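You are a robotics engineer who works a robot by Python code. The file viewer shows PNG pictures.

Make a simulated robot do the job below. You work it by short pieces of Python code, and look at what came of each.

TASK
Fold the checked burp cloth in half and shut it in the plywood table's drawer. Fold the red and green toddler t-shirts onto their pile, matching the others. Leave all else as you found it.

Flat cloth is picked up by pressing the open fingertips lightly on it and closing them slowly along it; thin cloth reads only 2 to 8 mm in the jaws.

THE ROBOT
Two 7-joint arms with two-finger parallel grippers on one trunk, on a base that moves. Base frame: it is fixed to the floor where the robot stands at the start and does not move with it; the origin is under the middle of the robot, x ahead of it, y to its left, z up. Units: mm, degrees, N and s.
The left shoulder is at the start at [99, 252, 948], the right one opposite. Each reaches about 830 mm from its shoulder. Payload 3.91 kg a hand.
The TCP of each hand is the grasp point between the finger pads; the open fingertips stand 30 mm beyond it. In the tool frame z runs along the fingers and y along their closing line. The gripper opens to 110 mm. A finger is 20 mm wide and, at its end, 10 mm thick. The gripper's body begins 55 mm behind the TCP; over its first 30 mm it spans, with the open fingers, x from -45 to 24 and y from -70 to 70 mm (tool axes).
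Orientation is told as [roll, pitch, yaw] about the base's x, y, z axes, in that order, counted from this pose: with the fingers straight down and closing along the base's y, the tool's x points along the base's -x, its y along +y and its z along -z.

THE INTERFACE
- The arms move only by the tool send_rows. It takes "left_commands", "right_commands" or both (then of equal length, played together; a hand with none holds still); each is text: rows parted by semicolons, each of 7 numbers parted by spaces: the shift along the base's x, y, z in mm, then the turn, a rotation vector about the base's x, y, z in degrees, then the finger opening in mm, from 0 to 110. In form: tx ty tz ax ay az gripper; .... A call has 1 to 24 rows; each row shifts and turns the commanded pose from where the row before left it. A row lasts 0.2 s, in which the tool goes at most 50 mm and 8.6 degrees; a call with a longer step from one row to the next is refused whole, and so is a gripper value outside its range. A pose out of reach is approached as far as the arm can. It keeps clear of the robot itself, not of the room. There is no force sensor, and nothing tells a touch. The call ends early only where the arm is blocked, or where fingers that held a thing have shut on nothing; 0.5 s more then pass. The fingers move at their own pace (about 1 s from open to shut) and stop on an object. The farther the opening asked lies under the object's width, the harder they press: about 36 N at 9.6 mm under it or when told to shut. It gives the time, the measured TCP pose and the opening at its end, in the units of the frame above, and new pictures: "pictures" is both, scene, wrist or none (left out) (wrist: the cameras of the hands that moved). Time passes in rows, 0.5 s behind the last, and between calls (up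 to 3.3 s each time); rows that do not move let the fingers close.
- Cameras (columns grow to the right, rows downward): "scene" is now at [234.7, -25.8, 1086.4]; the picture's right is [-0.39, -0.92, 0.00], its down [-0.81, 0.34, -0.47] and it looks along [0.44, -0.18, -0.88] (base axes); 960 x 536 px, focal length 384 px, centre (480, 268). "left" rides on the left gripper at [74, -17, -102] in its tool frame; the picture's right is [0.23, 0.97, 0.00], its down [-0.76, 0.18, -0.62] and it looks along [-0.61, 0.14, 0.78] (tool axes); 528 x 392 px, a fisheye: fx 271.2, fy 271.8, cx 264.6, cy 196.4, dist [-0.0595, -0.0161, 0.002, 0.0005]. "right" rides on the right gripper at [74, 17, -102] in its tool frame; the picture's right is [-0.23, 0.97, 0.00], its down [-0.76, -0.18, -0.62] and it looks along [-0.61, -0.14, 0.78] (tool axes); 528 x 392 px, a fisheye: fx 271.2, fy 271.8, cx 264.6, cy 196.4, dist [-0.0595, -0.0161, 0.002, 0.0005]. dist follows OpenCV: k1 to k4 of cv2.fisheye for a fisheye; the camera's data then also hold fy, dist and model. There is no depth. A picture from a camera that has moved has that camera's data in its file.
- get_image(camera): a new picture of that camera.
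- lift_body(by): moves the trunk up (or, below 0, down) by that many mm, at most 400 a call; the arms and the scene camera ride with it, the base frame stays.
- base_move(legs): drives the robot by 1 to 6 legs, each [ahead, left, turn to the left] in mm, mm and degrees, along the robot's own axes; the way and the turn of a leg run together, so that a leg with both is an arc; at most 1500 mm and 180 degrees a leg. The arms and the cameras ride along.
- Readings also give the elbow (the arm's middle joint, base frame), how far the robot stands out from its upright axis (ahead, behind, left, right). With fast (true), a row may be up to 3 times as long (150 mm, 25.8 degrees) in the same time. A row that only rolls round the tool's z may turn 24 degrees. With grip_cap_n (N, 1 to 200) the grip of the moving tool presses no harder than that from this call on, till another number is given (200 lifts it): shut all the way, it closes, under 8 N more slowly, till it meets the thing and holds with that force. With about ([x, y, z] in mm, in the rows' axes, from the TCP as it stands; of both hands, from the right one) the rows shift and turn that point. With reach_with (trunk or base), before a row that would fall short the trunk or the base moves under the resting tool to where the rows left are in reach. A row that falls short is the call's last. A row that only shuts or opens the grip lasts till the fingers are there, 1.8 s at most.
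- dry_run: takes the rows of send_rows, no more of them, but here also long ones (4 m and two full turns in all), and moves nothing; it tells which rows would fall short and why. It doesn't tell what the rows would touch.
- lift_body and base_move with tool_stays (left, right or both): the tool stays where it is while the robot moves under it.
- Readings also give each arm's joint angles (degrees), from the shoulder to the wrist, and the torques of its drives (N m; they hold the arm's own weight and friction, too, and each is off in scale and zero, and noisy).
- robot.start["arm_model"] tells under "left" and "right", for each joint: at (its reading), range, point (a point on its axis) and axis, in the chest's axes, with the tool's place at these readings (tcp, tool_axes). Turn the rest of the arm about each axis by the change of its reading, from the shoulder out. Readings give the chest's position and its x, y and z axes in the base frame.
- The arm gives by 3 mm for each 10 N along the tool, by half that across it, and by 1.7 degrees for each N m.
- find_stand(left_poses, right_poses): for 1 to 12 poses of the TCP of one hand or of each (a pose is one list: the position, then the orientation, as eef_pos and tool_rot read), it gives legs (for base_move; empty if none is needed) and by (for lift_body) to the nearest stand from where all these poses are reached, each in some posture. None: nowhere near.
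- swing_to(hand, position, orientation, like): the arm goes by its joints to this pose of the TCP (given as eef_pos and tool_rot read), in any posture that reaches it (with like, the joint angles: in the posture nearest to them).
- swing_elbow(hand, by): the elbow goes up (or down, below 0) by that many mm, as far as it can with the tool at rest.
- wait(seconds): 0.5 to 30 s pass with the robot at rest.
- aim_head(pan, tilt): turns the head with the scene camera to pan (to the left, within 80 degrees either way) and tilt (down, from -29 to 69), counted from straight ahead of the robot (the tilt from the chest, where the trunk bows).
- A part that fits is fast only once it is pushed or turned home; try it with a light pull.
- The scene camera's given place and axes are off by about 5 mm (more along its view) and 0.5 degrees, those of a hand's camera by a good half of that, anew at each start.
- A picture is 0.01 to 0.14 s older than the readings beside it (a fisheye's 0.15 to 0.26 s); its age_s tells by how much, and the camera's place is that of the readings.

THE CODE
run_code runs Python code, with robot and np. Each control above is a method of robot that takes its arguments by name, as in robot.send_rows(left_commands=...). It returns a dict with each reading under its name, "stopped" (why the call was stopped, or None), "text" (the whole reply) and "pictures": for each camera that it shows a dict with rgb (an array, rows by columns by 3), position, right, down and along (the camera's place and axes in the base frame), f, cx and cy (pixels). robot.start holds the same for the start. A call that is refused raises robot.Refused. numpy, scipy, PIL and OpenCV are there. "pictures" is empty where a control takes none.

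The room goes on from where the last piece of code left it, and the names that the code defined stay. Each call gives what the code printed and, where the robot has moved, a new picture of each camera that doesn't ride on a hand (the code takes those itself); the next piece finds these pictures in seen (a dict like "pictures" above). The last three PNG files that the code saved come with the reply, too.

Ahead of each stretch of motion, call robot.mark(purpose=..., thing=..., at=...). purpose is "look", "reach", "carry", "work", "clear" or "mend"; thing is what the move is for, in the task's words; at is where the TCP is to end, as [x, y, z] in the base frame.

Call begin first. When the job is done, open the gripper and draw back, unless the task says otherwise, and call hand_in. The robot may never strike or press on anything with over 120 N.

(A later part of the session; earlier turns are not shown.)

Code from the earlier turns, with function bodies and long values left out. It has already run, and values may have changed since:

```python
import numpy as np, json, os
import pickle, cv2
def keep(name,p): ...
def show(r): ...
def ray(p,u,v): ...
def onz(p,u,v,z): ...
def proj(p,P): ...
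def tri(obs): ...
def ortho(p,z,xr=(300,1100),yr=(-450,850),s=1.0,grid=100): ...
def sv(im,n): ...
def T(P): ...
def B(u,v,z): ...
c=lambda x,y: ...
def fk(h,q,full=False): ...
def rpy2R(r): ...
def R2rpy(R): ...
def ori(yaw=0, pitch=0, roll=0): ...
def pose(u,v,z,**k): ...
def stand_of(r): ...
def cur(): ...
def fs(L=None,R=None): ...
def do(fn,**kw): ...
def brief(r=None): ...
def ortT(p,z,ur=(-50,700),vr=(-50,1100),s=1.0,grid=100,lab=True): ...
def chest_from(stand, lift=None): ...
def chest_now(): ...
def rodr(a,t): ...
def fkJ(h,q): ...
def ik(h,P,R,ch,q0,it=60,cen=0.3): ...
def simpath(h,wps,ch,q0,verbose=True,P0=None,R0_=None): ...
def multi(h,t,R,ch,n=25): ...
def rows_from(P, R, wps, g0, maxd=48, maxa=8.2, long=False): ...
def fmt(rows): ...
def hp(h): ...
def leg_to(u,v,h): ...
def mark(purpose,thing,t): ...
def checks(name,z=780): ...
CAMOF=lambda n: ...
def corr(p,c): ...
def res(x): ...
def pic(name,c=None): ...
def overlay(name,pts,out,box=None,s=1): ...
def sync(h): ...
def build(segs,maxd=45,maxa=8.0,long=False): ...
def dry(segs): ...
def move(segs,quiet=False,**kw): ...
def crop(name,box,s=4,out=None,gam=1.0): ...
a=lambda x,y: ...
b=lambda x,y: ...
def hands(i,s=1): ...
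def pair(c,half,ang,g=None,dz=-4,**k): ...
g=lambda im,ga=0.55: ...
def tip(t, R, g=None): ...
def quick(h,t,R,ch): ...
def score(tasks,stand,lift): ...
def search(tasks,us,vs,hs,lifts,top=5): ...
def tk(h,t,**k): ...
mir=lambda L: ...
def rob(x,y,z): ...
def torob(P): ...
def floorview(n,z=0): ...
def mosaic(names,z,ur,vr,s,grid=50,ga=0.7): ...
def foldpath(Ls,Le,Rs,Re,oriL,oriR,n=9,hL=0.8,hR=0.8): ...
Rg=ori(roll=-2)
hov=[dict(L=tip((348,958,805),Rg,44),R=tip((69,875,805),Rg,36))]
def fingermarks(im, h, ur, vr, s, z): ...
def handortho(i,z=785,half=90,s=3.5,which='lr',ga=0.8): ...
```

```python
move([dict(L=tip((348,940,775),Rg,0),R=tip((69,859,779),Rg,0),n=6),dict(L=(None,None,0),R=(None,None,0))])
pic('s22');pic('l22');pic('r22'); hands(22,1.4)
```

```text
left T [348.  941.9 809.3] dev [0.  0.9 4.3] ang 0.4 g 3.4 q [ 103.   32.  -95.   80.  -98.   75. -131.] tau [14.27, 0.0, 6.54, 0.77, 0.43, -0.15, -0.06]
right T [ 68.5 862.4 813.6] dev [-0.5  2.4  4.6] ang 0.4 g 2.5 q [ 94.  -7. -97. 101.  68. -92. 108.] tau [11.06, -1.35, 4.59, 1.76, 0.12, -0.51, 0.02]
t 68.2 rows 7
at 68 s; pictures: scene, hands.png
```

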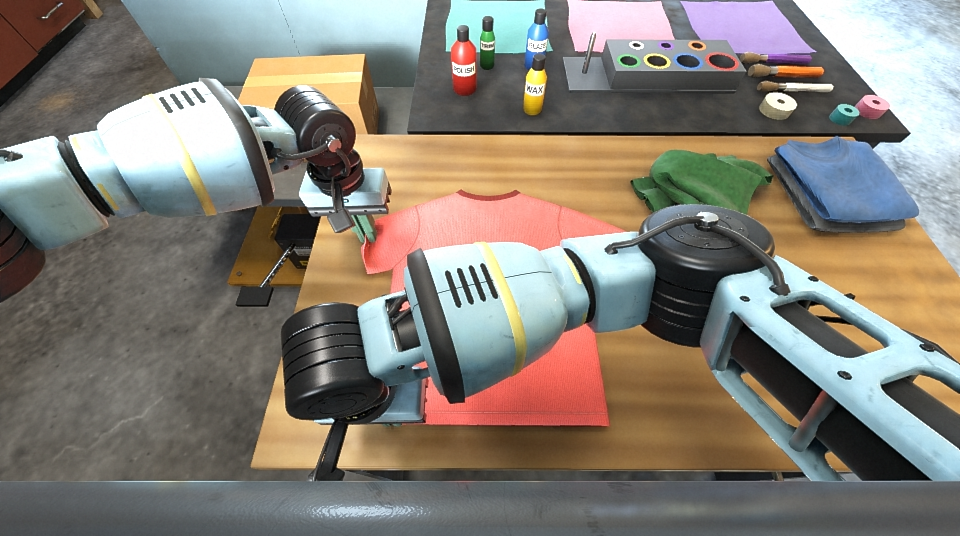

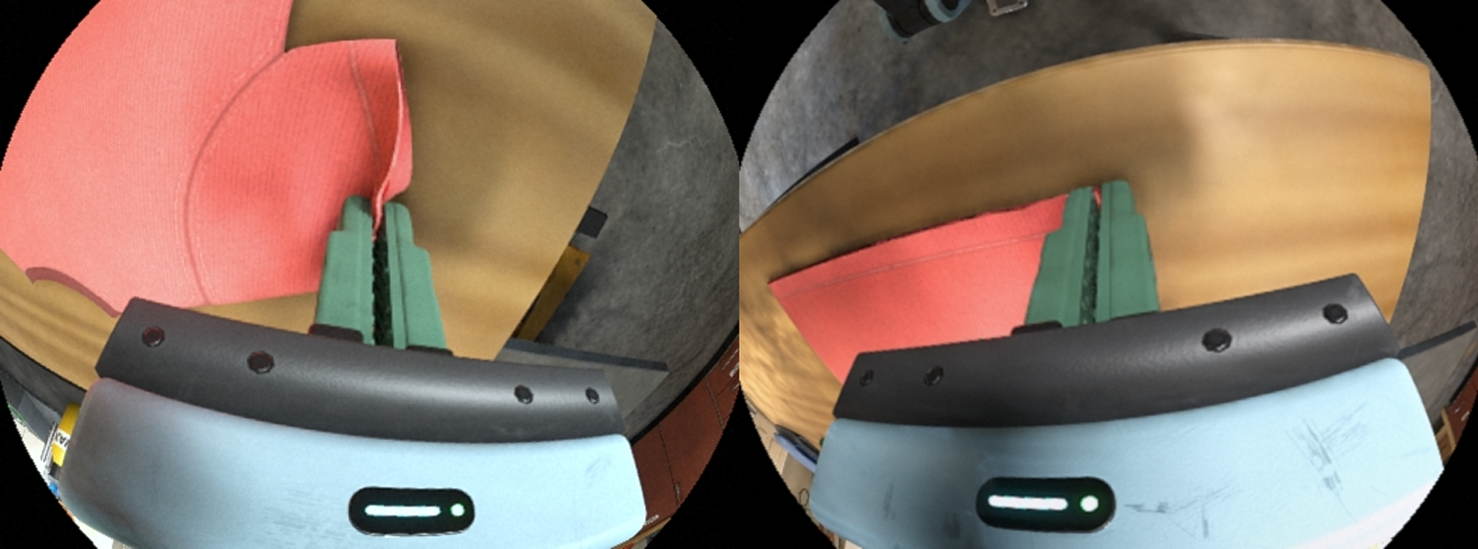

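```python
mark('work',"the red t-shirt (left side fold)",(338,700,822))
move(foldpath((348,940,779),(348,712,795),(69,860,783),(69,788,798),lambda f:ori(roll=-2+27*f,pitch=22*f),lambda f:ori(roll=-2+32*f),n=10,hL=0.85,hR=0.8))
pic('s23');pic('l23');pic('r23'); hands(23,1.4)
```

```text
left T [336.7 700.5 821.1] dev [-0.1  0.2  0.9] ang 0.4 g 3.4 q [ 107.  -14. -110.   57. -116.   88. -106.] tau [17.45, -1.09, 6.86, -1.27, -0.15, 0.49, -0.17]
right T [ 68.9 772.8 824.5] dev [-0.1 -0.2  0.5] ang 0.3 g 2.3 q [ 85.  28. -93. 130.  51. -64. 102.] tau [11.82, -0.76, 6.7, 4.33, -0.07, 0.36, 0.05]
t 70.7 rows 10
at 71 s; pictures: scene, hands.png
```

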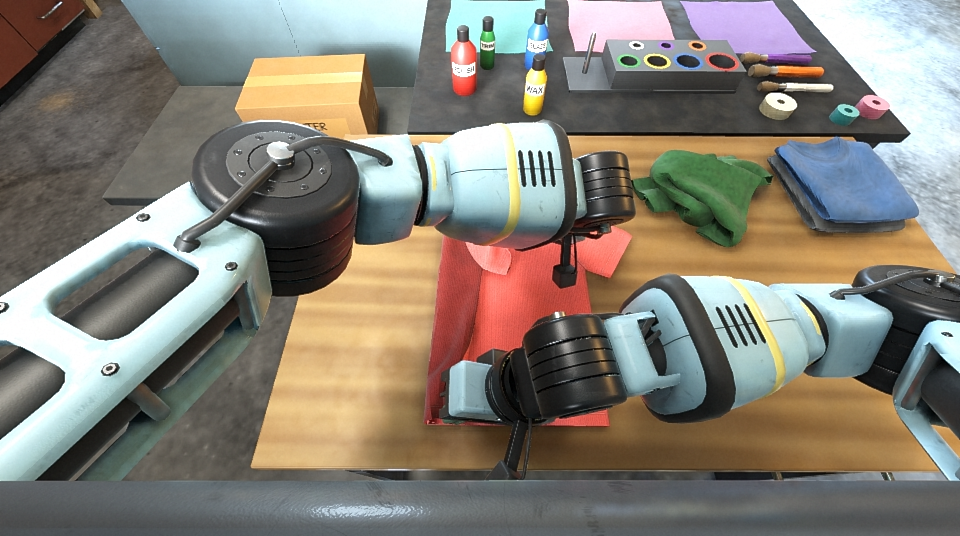

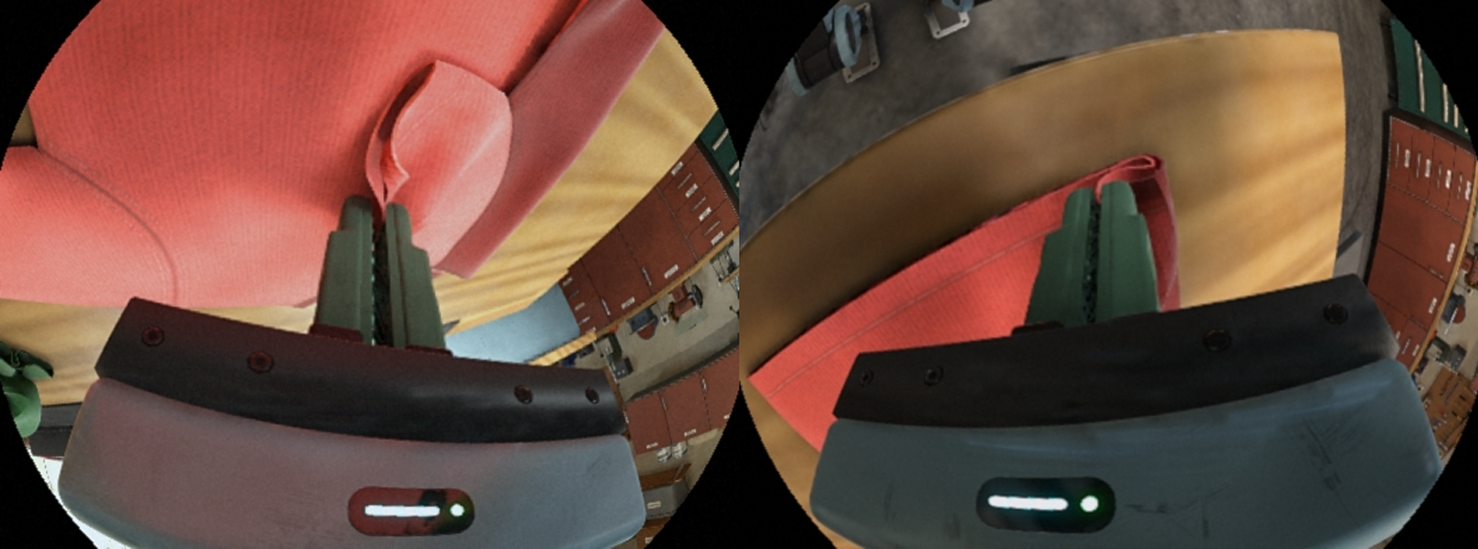

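```python
sv(mosaic(['s23','l23','r23'],790,(20,480),(560,880),1.45,50,0.8),'o1.png')
```

```text
at 71 s; pictures: o1.png
```

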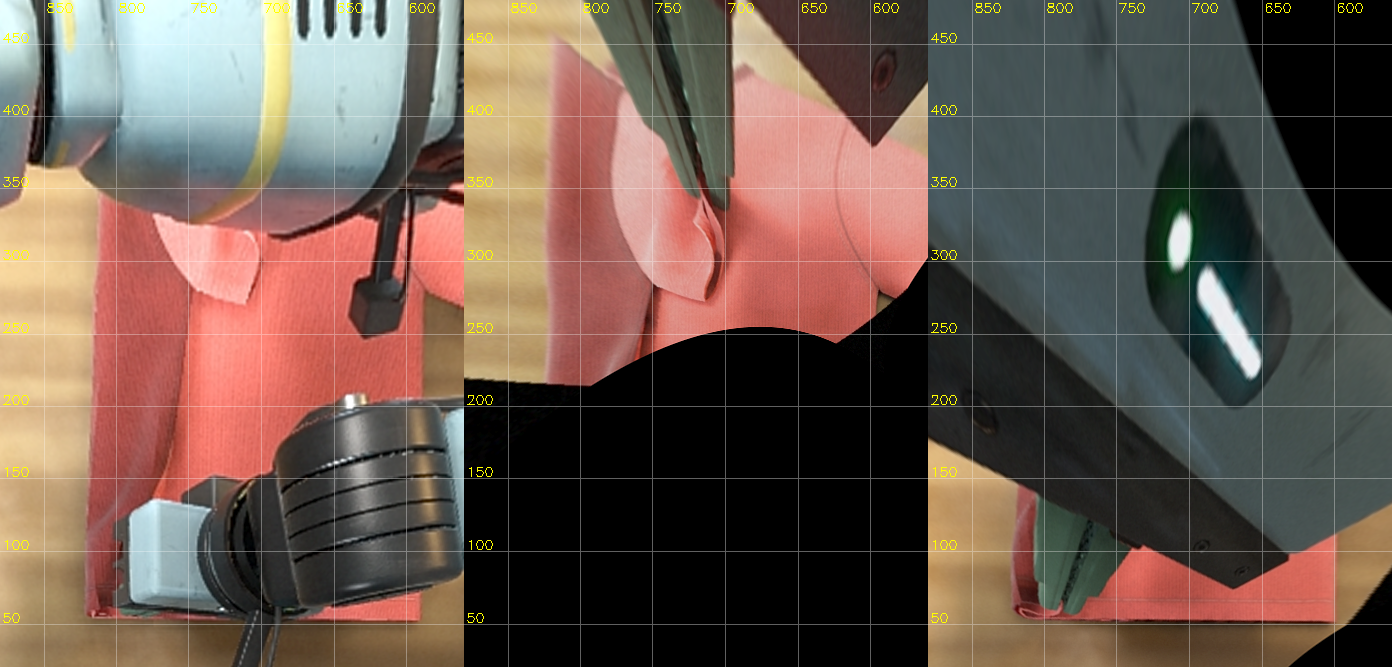

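```python
RL=ori(roll=25,pitch=22); RR=ori(roll=30)
move([dict(L=tip((348,724,791),RL),R=tip((69,786,794),RR),n=2)],quiet=True)
mark('clear',"the red t-shirt (left side)",(330,680,880))
move([dict(L=tip((348,720,793),RL,26),R=tip((69,782,796),RR,26),n=2,gnow=1),dict(L=tip((345,700,812),RL,30),R=tip((69,762,815),RR,30),n=2),
      dict(L=tip((290,720,890),ori(roll=10,pitch=10),36),R=tip((110,640,880),ori(roll=15),44))])
pic('s24');pic('l24');pic('r24'); hands(24,1.4)
```

```text
left T [284.8 715.9 920. ] dev [-0.   1.   0.9] ang 0.2 g 34.6 q [ 115.    1.  -95.   82. -102.   93. -100.] tau [17.85, 0.05, 9.25, -0.93, 0.12, 0.29, -0.11]
right T [109.4 633.2 909.6] dev [-0.6  0.9  0.6] ang 0.2 g 44.3 q [103.  47. -87. 138.  79. -77.  90.] tau [12.64, 1.54, 6.72, 1.86, 0.09, 0.12, 0.05]
t 73.8 rows 8
at 74 s; pictures: scene, hands.png
```

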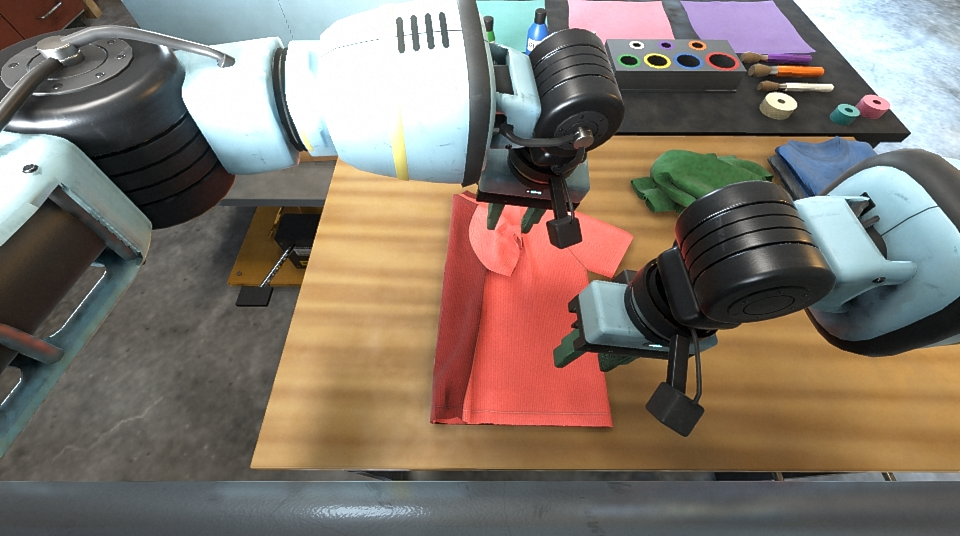

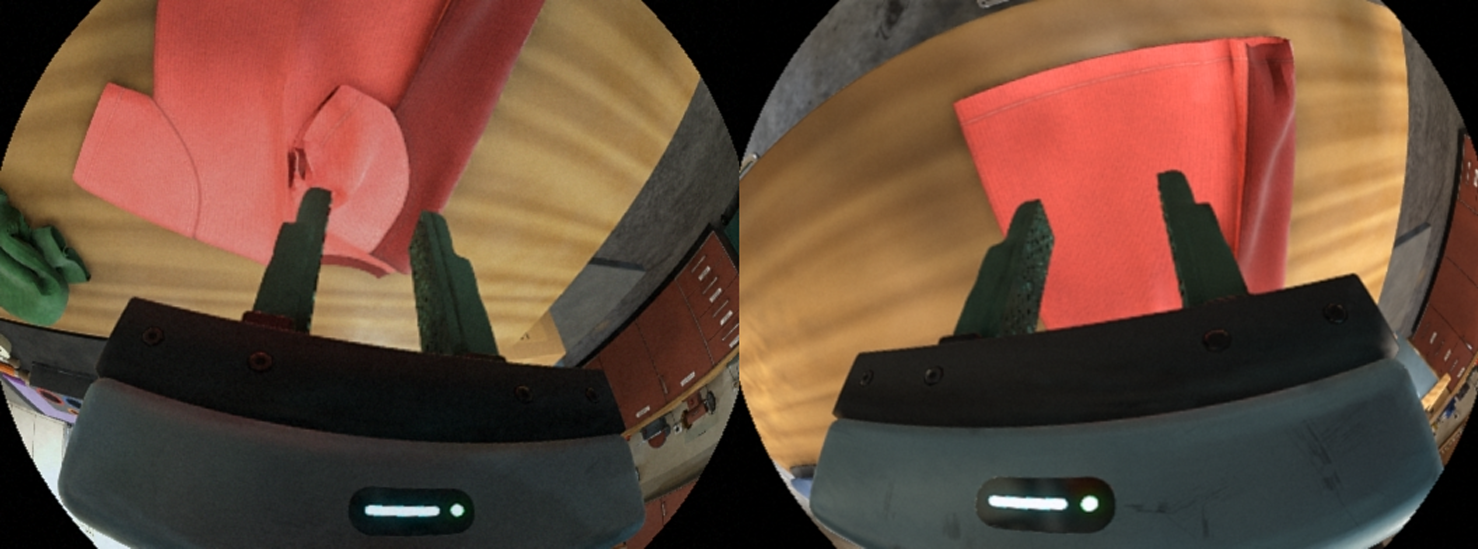

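```python
sv(mosaic(['s24','l24','r24'],787,(20,480),(470,860),1.25,50,0.9),'o1.png')
crop('s24',(420,180,640,440),4,'c1.png')
```

```text
at 74 s; pictures: o1.png, c1.png
```

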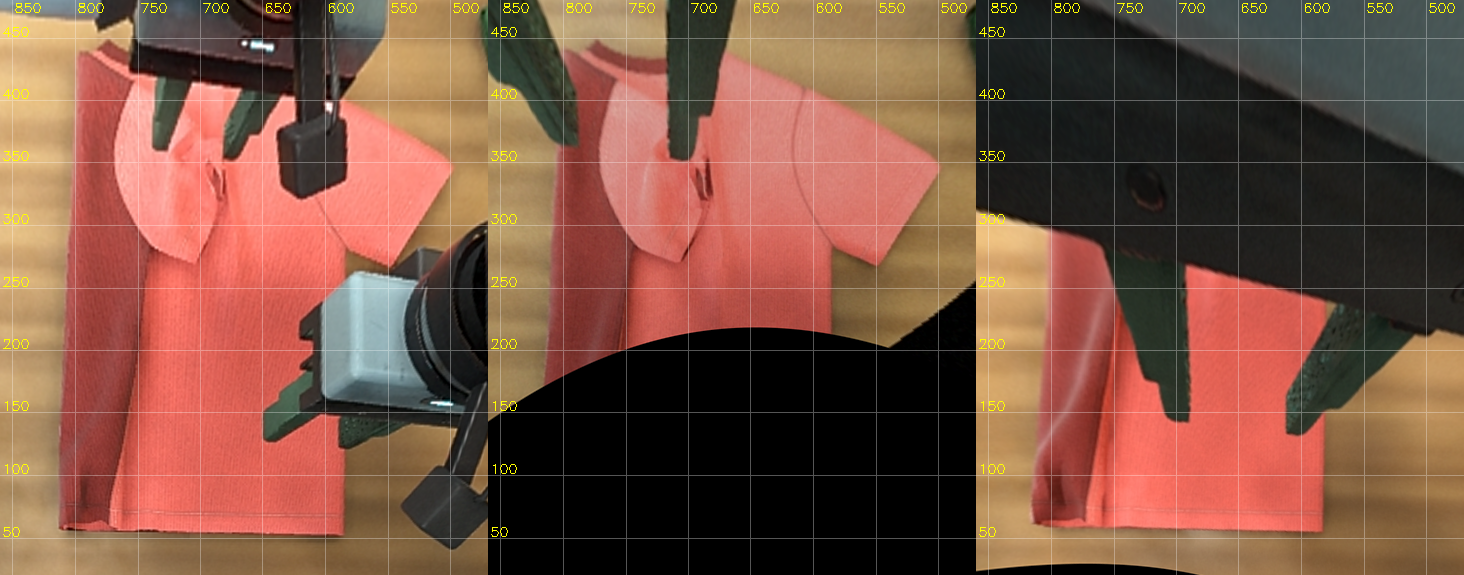

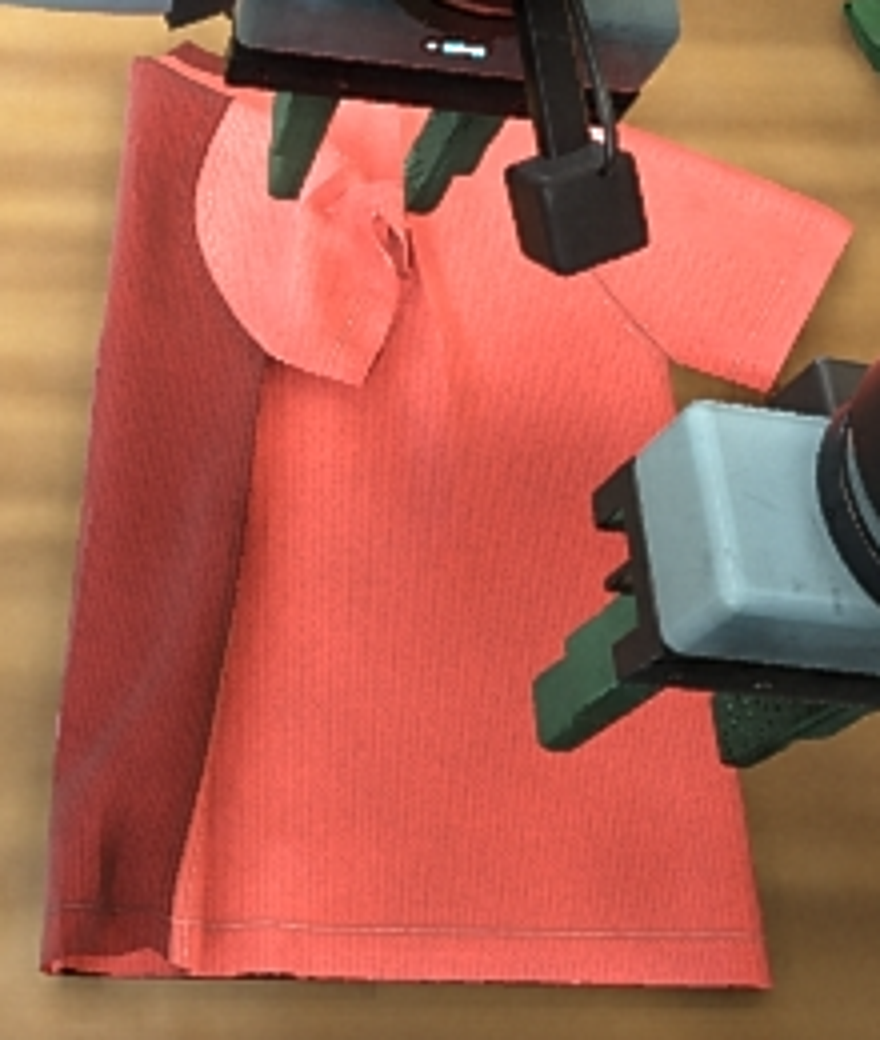

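```python
Rg=ori(roll=2)
app=[dict(L=tip((170,745,890),ori(roll=5,pitch=4),36),R=tip((220,535,880),ori(roll=8),44)),dict(L=tip((80,640,850),Rg,36),R=tip((335,515,845),Rg,44)),dict(L=tip((66,597,803),Rg,36),R=tip((344,514,807),Rg,44))]
test=app+[dict(L=tip((66,613,780),Rg),R=tip((344,535,783),Rg))]+foldpath((66,613,779),(66,681,797),(344,535,783),(344,727,803),lambda f:ori(roll=2-32*f),lambda f:ori(roll=2-27*f,pitch=22*f),n=4)
dry(test)
```

```text
DRY every row is in reach
at 74 s; pictures: scene
```

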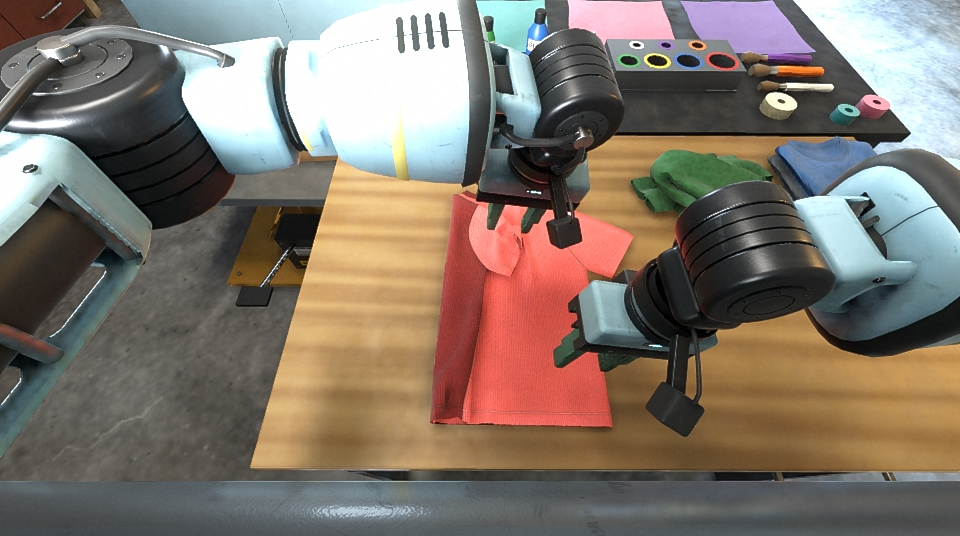

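```python
def fingermarks(im,h,ur,vr,s,z):
    P,R=hp(h); gw=cur()[h+'_gripper_width']
    for sg in (1,-1):
        q=[]
        for x_,y_ in [(-10,0),(10,0),(10,10),(-10,10)]:
            t=T(P+R@np.array([x_,sg*(gw/2+y_)-3.7,30])); q.append(((vr[1]-t[1])*s,(ur[1]-t[0])*s))
        cv2.polylines(im,[np.int32(q)],True,(0,0,255),1)
    return im
mark('reach',"the red t-shirt (right sleeve and hem corner)",(344,514,811))
move(app)
pic('s25');pic('l25');pic('r25'); handortho(25)
```

```text
left T [ 65.8 596.  833.2] dev [-0.2  0.1  0.2] ang 0.2 g 34.6 q [ 101.  -16. -100.   92. -104.   88.  -70.] tau [11.73, -2.43, 8.98, 1.52, 0.1, -0.02, -0.03]
right T [344.2 514.1 837.7] dev [0.2 1.1 0.7] ang 0.1 g 44.3 q [103.  39. -90.  84.  82. -79.  45.] tau [17.77, 1.96, 8.36, 1.31, -0.03, 0.02, 0.06]
t 76.3 rows 10
at 76 s; pictures: scene, ho.png
```

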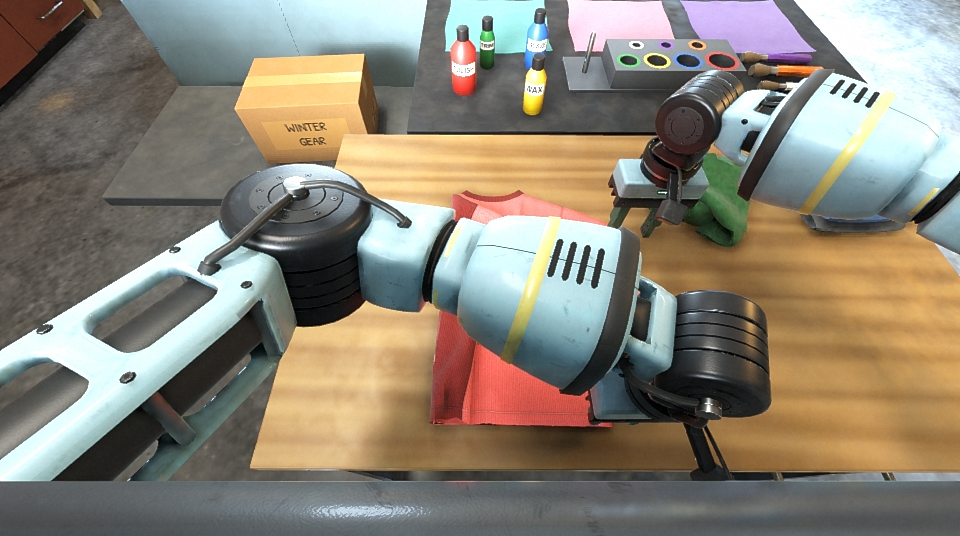

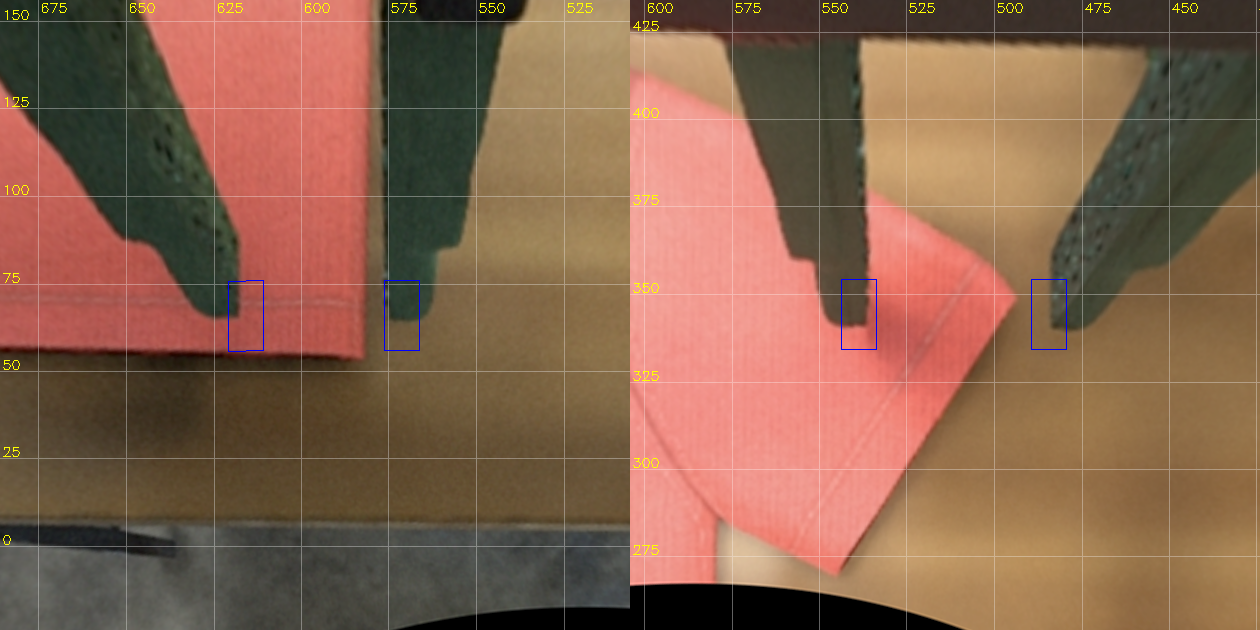

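```python
move([dict(L=tip((67,594,786),Rg),R=tip((345,508,790),Rg)),dict(L=tip((67,594,775.5),Rg),R=tip((345,508,780),Rg),n=2)])
```

```text
left T [ 66.4 593.3 807.4] dev [-0.6  0.3  1.9] ang 0.1 g 34.6 q [  98.  -16. -102.   89. -106.   85.  -71.] tau [11.65, -2.99, 7.48, 0.9, 0.21, -0.06, -0.14]
right T [345.1 508.3 814.8] dev [0.1 1.3 4.8] ang 0.4 g 44.1 q [101.  39. -90.  82.  81. -77.  43.] tau [14.14, 1.45, 5.71, 0.9, -0.07, 0.12, 0.03]
t 77.1 rows 3
at 77 s; pictures: scene
```

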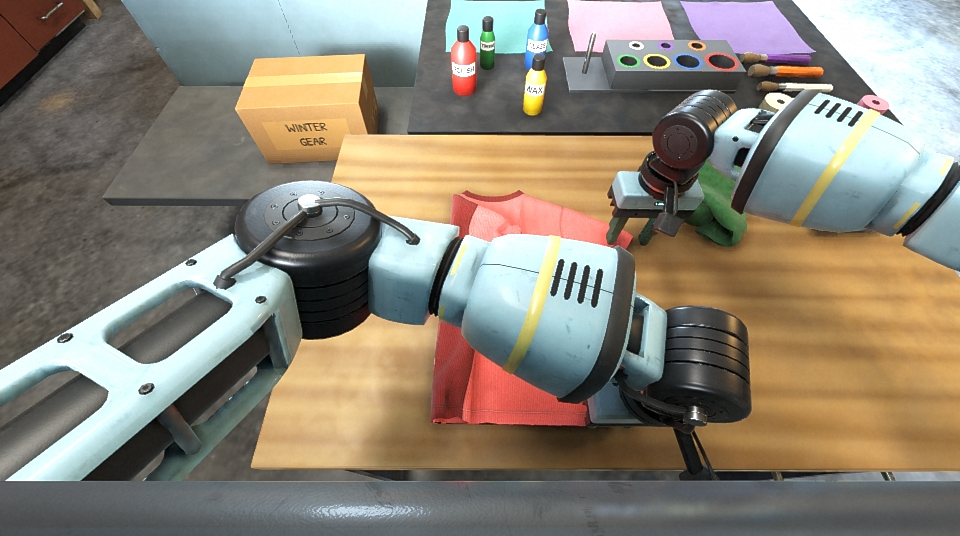

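```python
r=move([dict(L=tip((67,597,774),Rg,34),R=tip((345,511,780.5),Rg,44)),dict(L=tip((67,612,774),Rg,0),R=tip((345,531,780.5),Rg,0),n=6),dict(L=(None,None,0),R=(None,None,0))])
pic('s26');pic('l26');pic('r26'); hands(26,1.4); handortho(26,half=110,s=2.8)
```

```text
left T [ 65.9 609.2 808. ] dev [-1.1 -1.7  4. ] ang 0.5 g 1.7 q [  99.  -13. -102.   94. -107.   85.  -70.] tau [10.32, -0.49, 4.79, 0.72, 0.49, 0.58, -0.07]
right T [345.6 529.3 815.7] dev [ 0.6 -0.6  5.2] ang 0.2 g 2.5 q [101.  36. -90.  82.  80. -78.  46.] tau [12.94, 0.23, 4.92, 1.66, 0.38, 0.28, 0.0]
t 79.0 rows 8
at 79 s; pictures: scene, hands.png, ho.png
```

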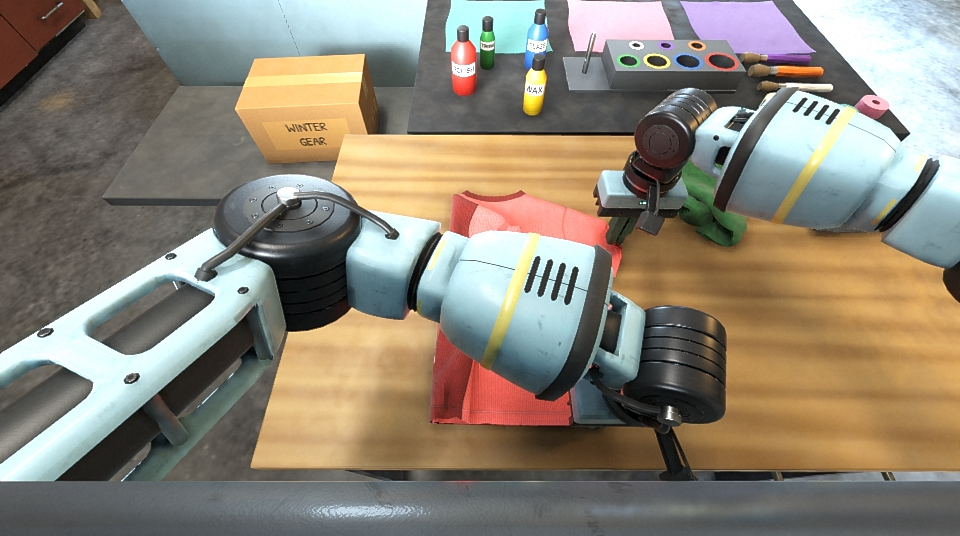

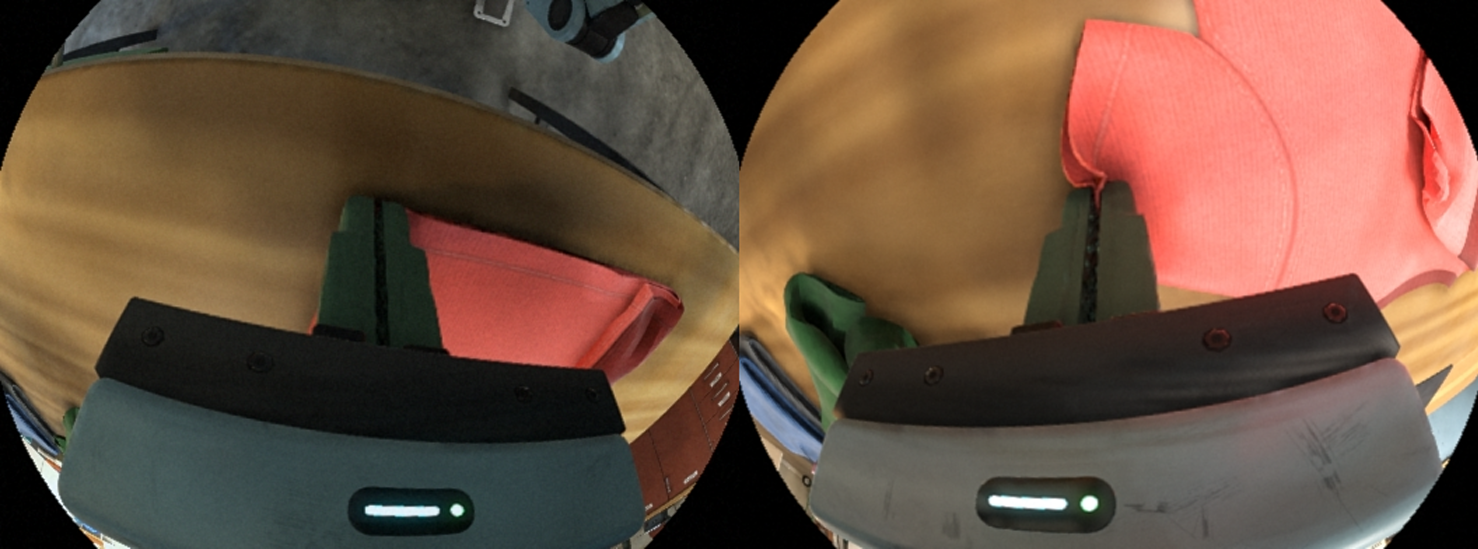

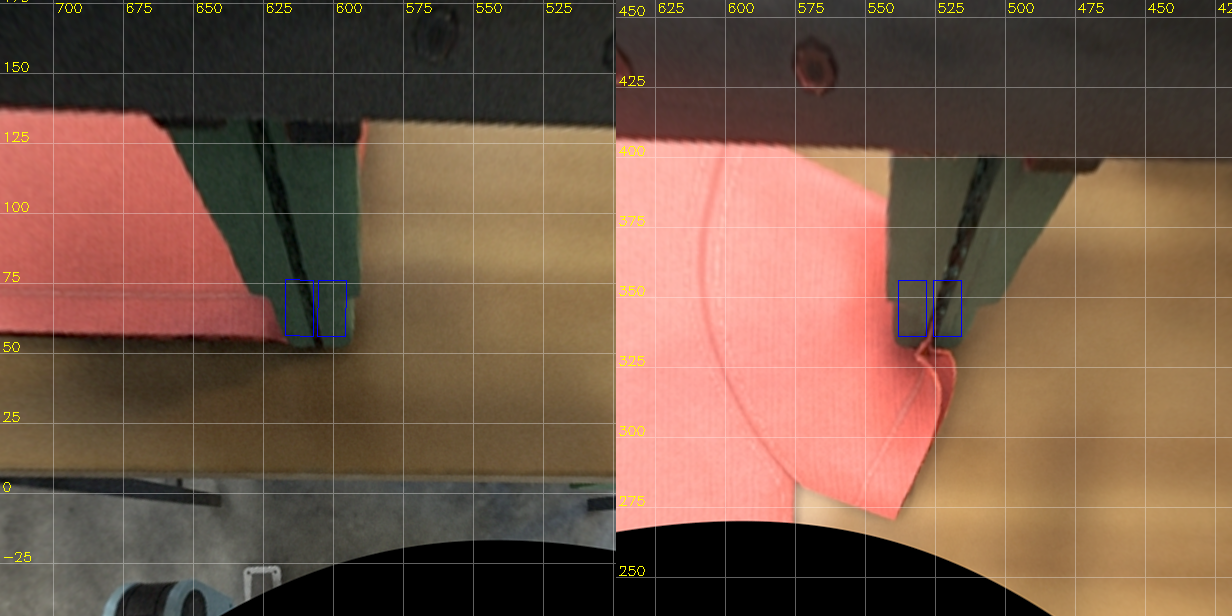

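```python
mark('work',"the red t-shirt (right side fold)",(335,735,830))
move(foldpath((67,611,778),(67,685,794),(345,530,785),(345,724,803),lambda f:ori(roll=2-32*f),lambda f:ori(roll=2-27*f,pitch=22*f),n=10,hL=0.85,hR=0.85))
pic('s27');pic('l27');pic('r27'); hands(27,1.4)
sv(mosaic(['s27','l27','r27'],790,(20,480),(560,880),1.45,50,0.8),'o1.png')
```

```text
left T [ 67.2 700.5 821.1] dev [0.2 0.5 1.1] ang 0.3 g 1.5 q [  92.   21. -100.  126. -129.   60.  -70.] tau [11.45, -1.02, 7.99, 2.89, 0.05, -0.38, -0.06]
right T [333.9 736.7 828.5] dev [0.1 0.9 0.3] ang 0.2 g 2.5 q [ 106.   -0. -104.   74.   57.  -93.   75.] tau [18.21, -0.66, 7.43, 0.4, -0.49, -0.35, -0.05]
t 81.5 rows 10
at 81 s; pictures: scene, hands.png, o1.png
```

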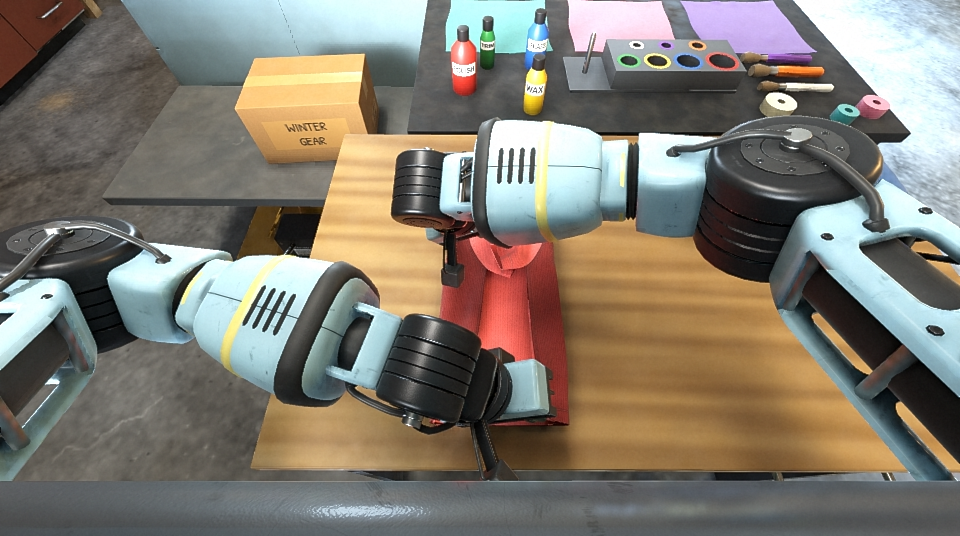

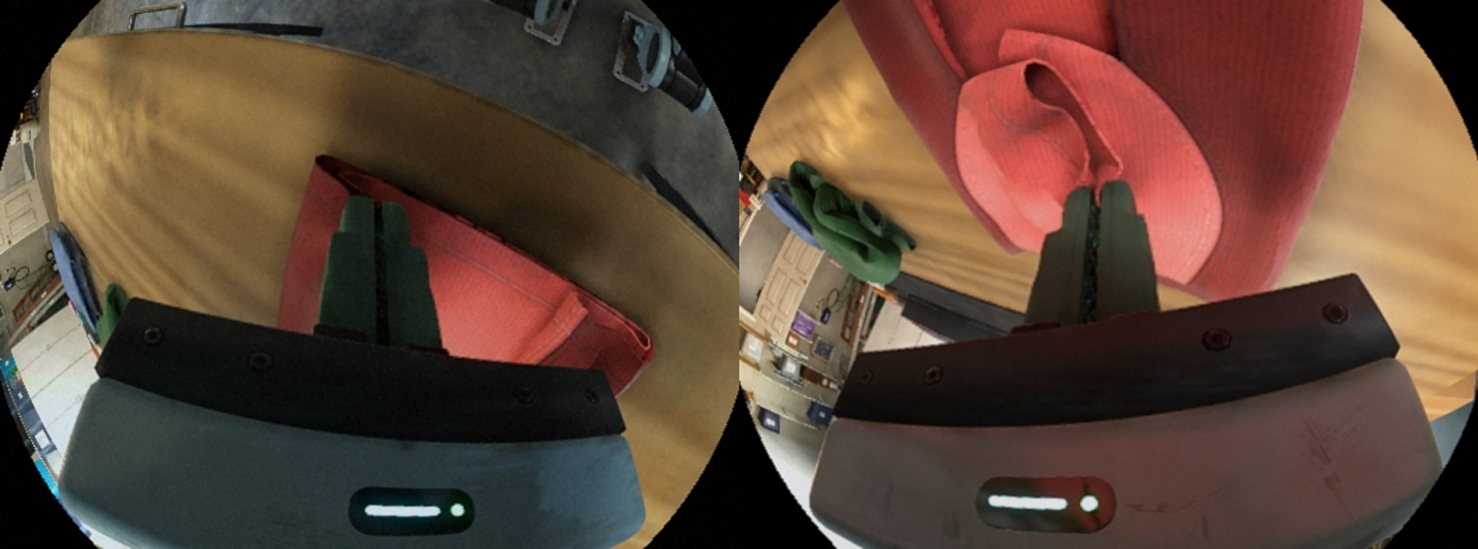

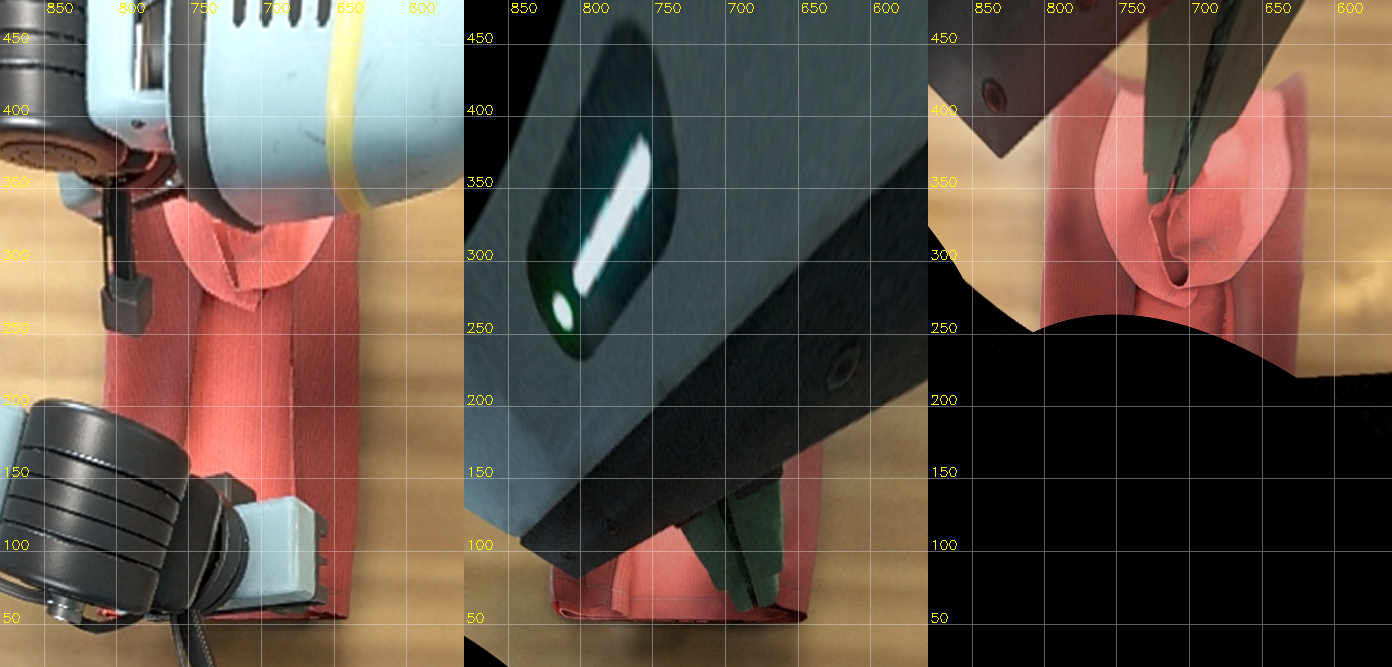

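```python
RL=ori(roll=-30); RR=ori(roll=-25,pitch=22)
move([dict(L=tip((67,696,792),RL),R=tip((348,738,802),RR),n=2)],quiet=True)
mark('clear',"the red t-shirt (right side)",(200,620,900))
move([dict(L=tip((67,699,796),RL,24),R=tip((348,741,806),RR,24),n=2,gnow=1),dict(L=tip((67,720,818),RL,28),R=tip((346,760,826),RR,28),n=2),
      dict(L=tip((80,850,880),ori(roll=-10),40),R=tip((270,640,890),ori(roll=-10,pitch=10),40)),
      dict(L=tip((85,870,880),ori(),40),R=tip((130,580,885),ori(),40))])
pic('s28');pic('l28');pic('r28'); hands(28,1.4)
sv(mosaic(['s28','l28','r28'],790,(20,480),(560,880),1.45,50,0.8),'o1.png')
```

```text
left T [ 84.7 870.1 910.7] dev [-0.3  0.1  0.7] ang 0.1 g 39.5 q [114.  36. -97. 139. -98.  86. -76.] tau [12.07, 1.0, 7.28, 0.36, 0.1, 0.11, 0.0]
right T [129.2 580.7 916.2] dev [-0.8  0.7  1.2] ang 0.2 g 39.9 q [107.  48. -88. 135.  82. -91.  87.] tau [12.83, 1.52, 6.95, 1.56, 0.11, -0.18, 0.07]
t 85.1 rows 12
at 85 s; pictures: scene, hands.png, o1.png
```

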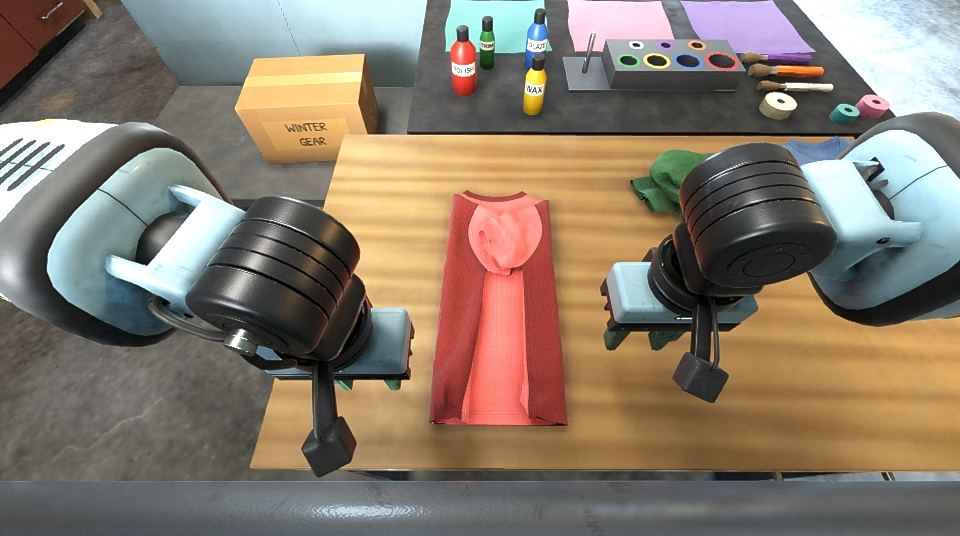

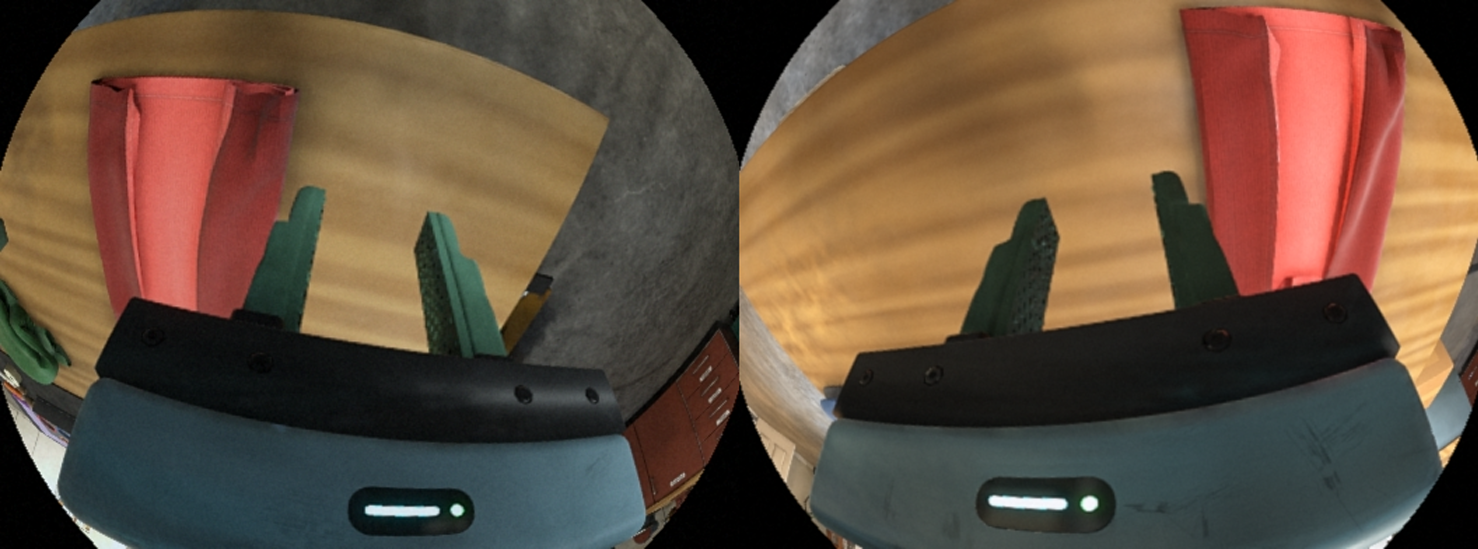

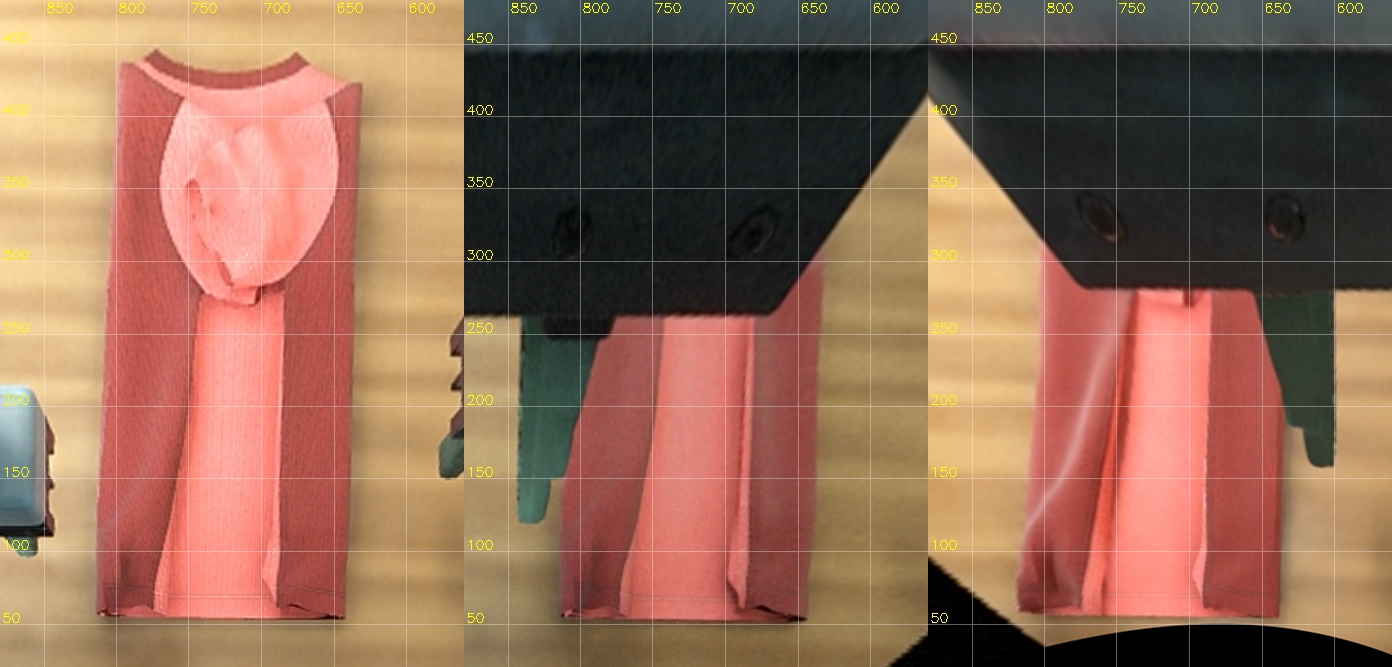

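```python
def pz(w): return [float(x) for x in list(B(*w[0]))+list(R2rpy(w[1]))]
oL=lambda p:ori(yaw=90,roll=-10,pitch=p); oR=lambda p:ori(yaw=90,roll=10,pitch=p)
for pe in [0,-20,-35]:
    fs(L=[pz(tip((66,801,780),oL(0))),pz(tip((240,795,940),oL(pe/2))),pz(tip((410,788,805),oL(pe)))],R=[pz(tip((66,655,784),oR(0))),pz(tip((240,649,940),oR(pe/2))),pz(tip((410,642,808),oR(pe)))])
dry([dict(L=tip((66,801,805),oL(0),40),R=tip((66,655,805),oR(0),40)),dict(L=tip((66,801,780),oL(0),40),R=tip((66,655,784),oR(0),40)),dict(L=tip((240,795,940),oL(-10)),R=tip((240,649,940),oR(-10))),dict(L=tip((310,788,805),oL(-30)),R=tip((310,642,808),oR(-30))),dict(L=tip((410,788,805),oL(0)),R=tip((410,642,808),oR(0)))])
```

```text
[[150.0, -75.0, 0.0]] 100.0 (array([-70., 678.]), 14.6, 100.0)
None None None
None None None
DRY every row is in reach
at 85 s; pictures: scene
```

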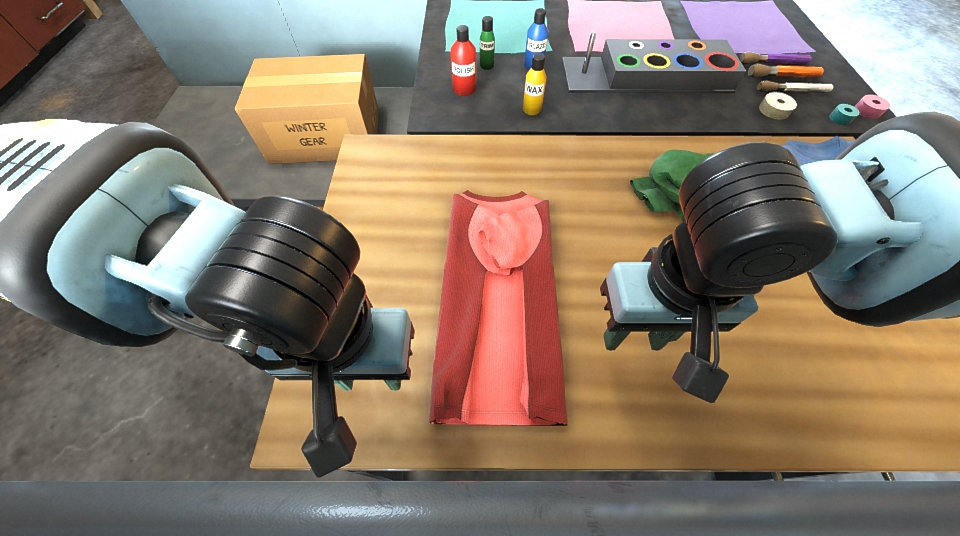

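```python
mark('reach',"the red t-shirt (hem)",(62,656,812))
app=[dict(L=tip((75,850,860),ori(yaw=55,roll=-5),40),R=tip((85,605,865),ori(yaw=55,roll=5),40)),dict(L=tip((64,815,825),oL(2),40),R=tip((64,642,830),oR(2),40)),dict(L=tip((60,800,803),oL(2),40),R=tip((60,656,807),oR(2),40))]
dry(app)
move(app)
pic('s29');pic('l29');pic('r29'); handortho(29); hands(29,1.4)
```

```text
DRY every row is in reach
left T [ 57.9 805.2 832.7] dev [-1.  -0.   0.2] ang 0.4 g 39.5 q [  94.   28.  -98.  136. -122.   83.   19.] tau [11.23, 0.58, 7.29, 2.87, 0.09, -0.16, -0.09]
right T [ 58.2 651.5 836.6] dev [-0.7  0.8  0.1] ang 0.2 g 39.9 q [  98.   39. -102.  141.   59.  -78.   16.] tau [11.8, 1.3, 6.34, 3.67, -0.04, 0.16, 0.04]
t 88.2 rows 13
at 88 s; pictures: scene, ho.png, hands.png
```

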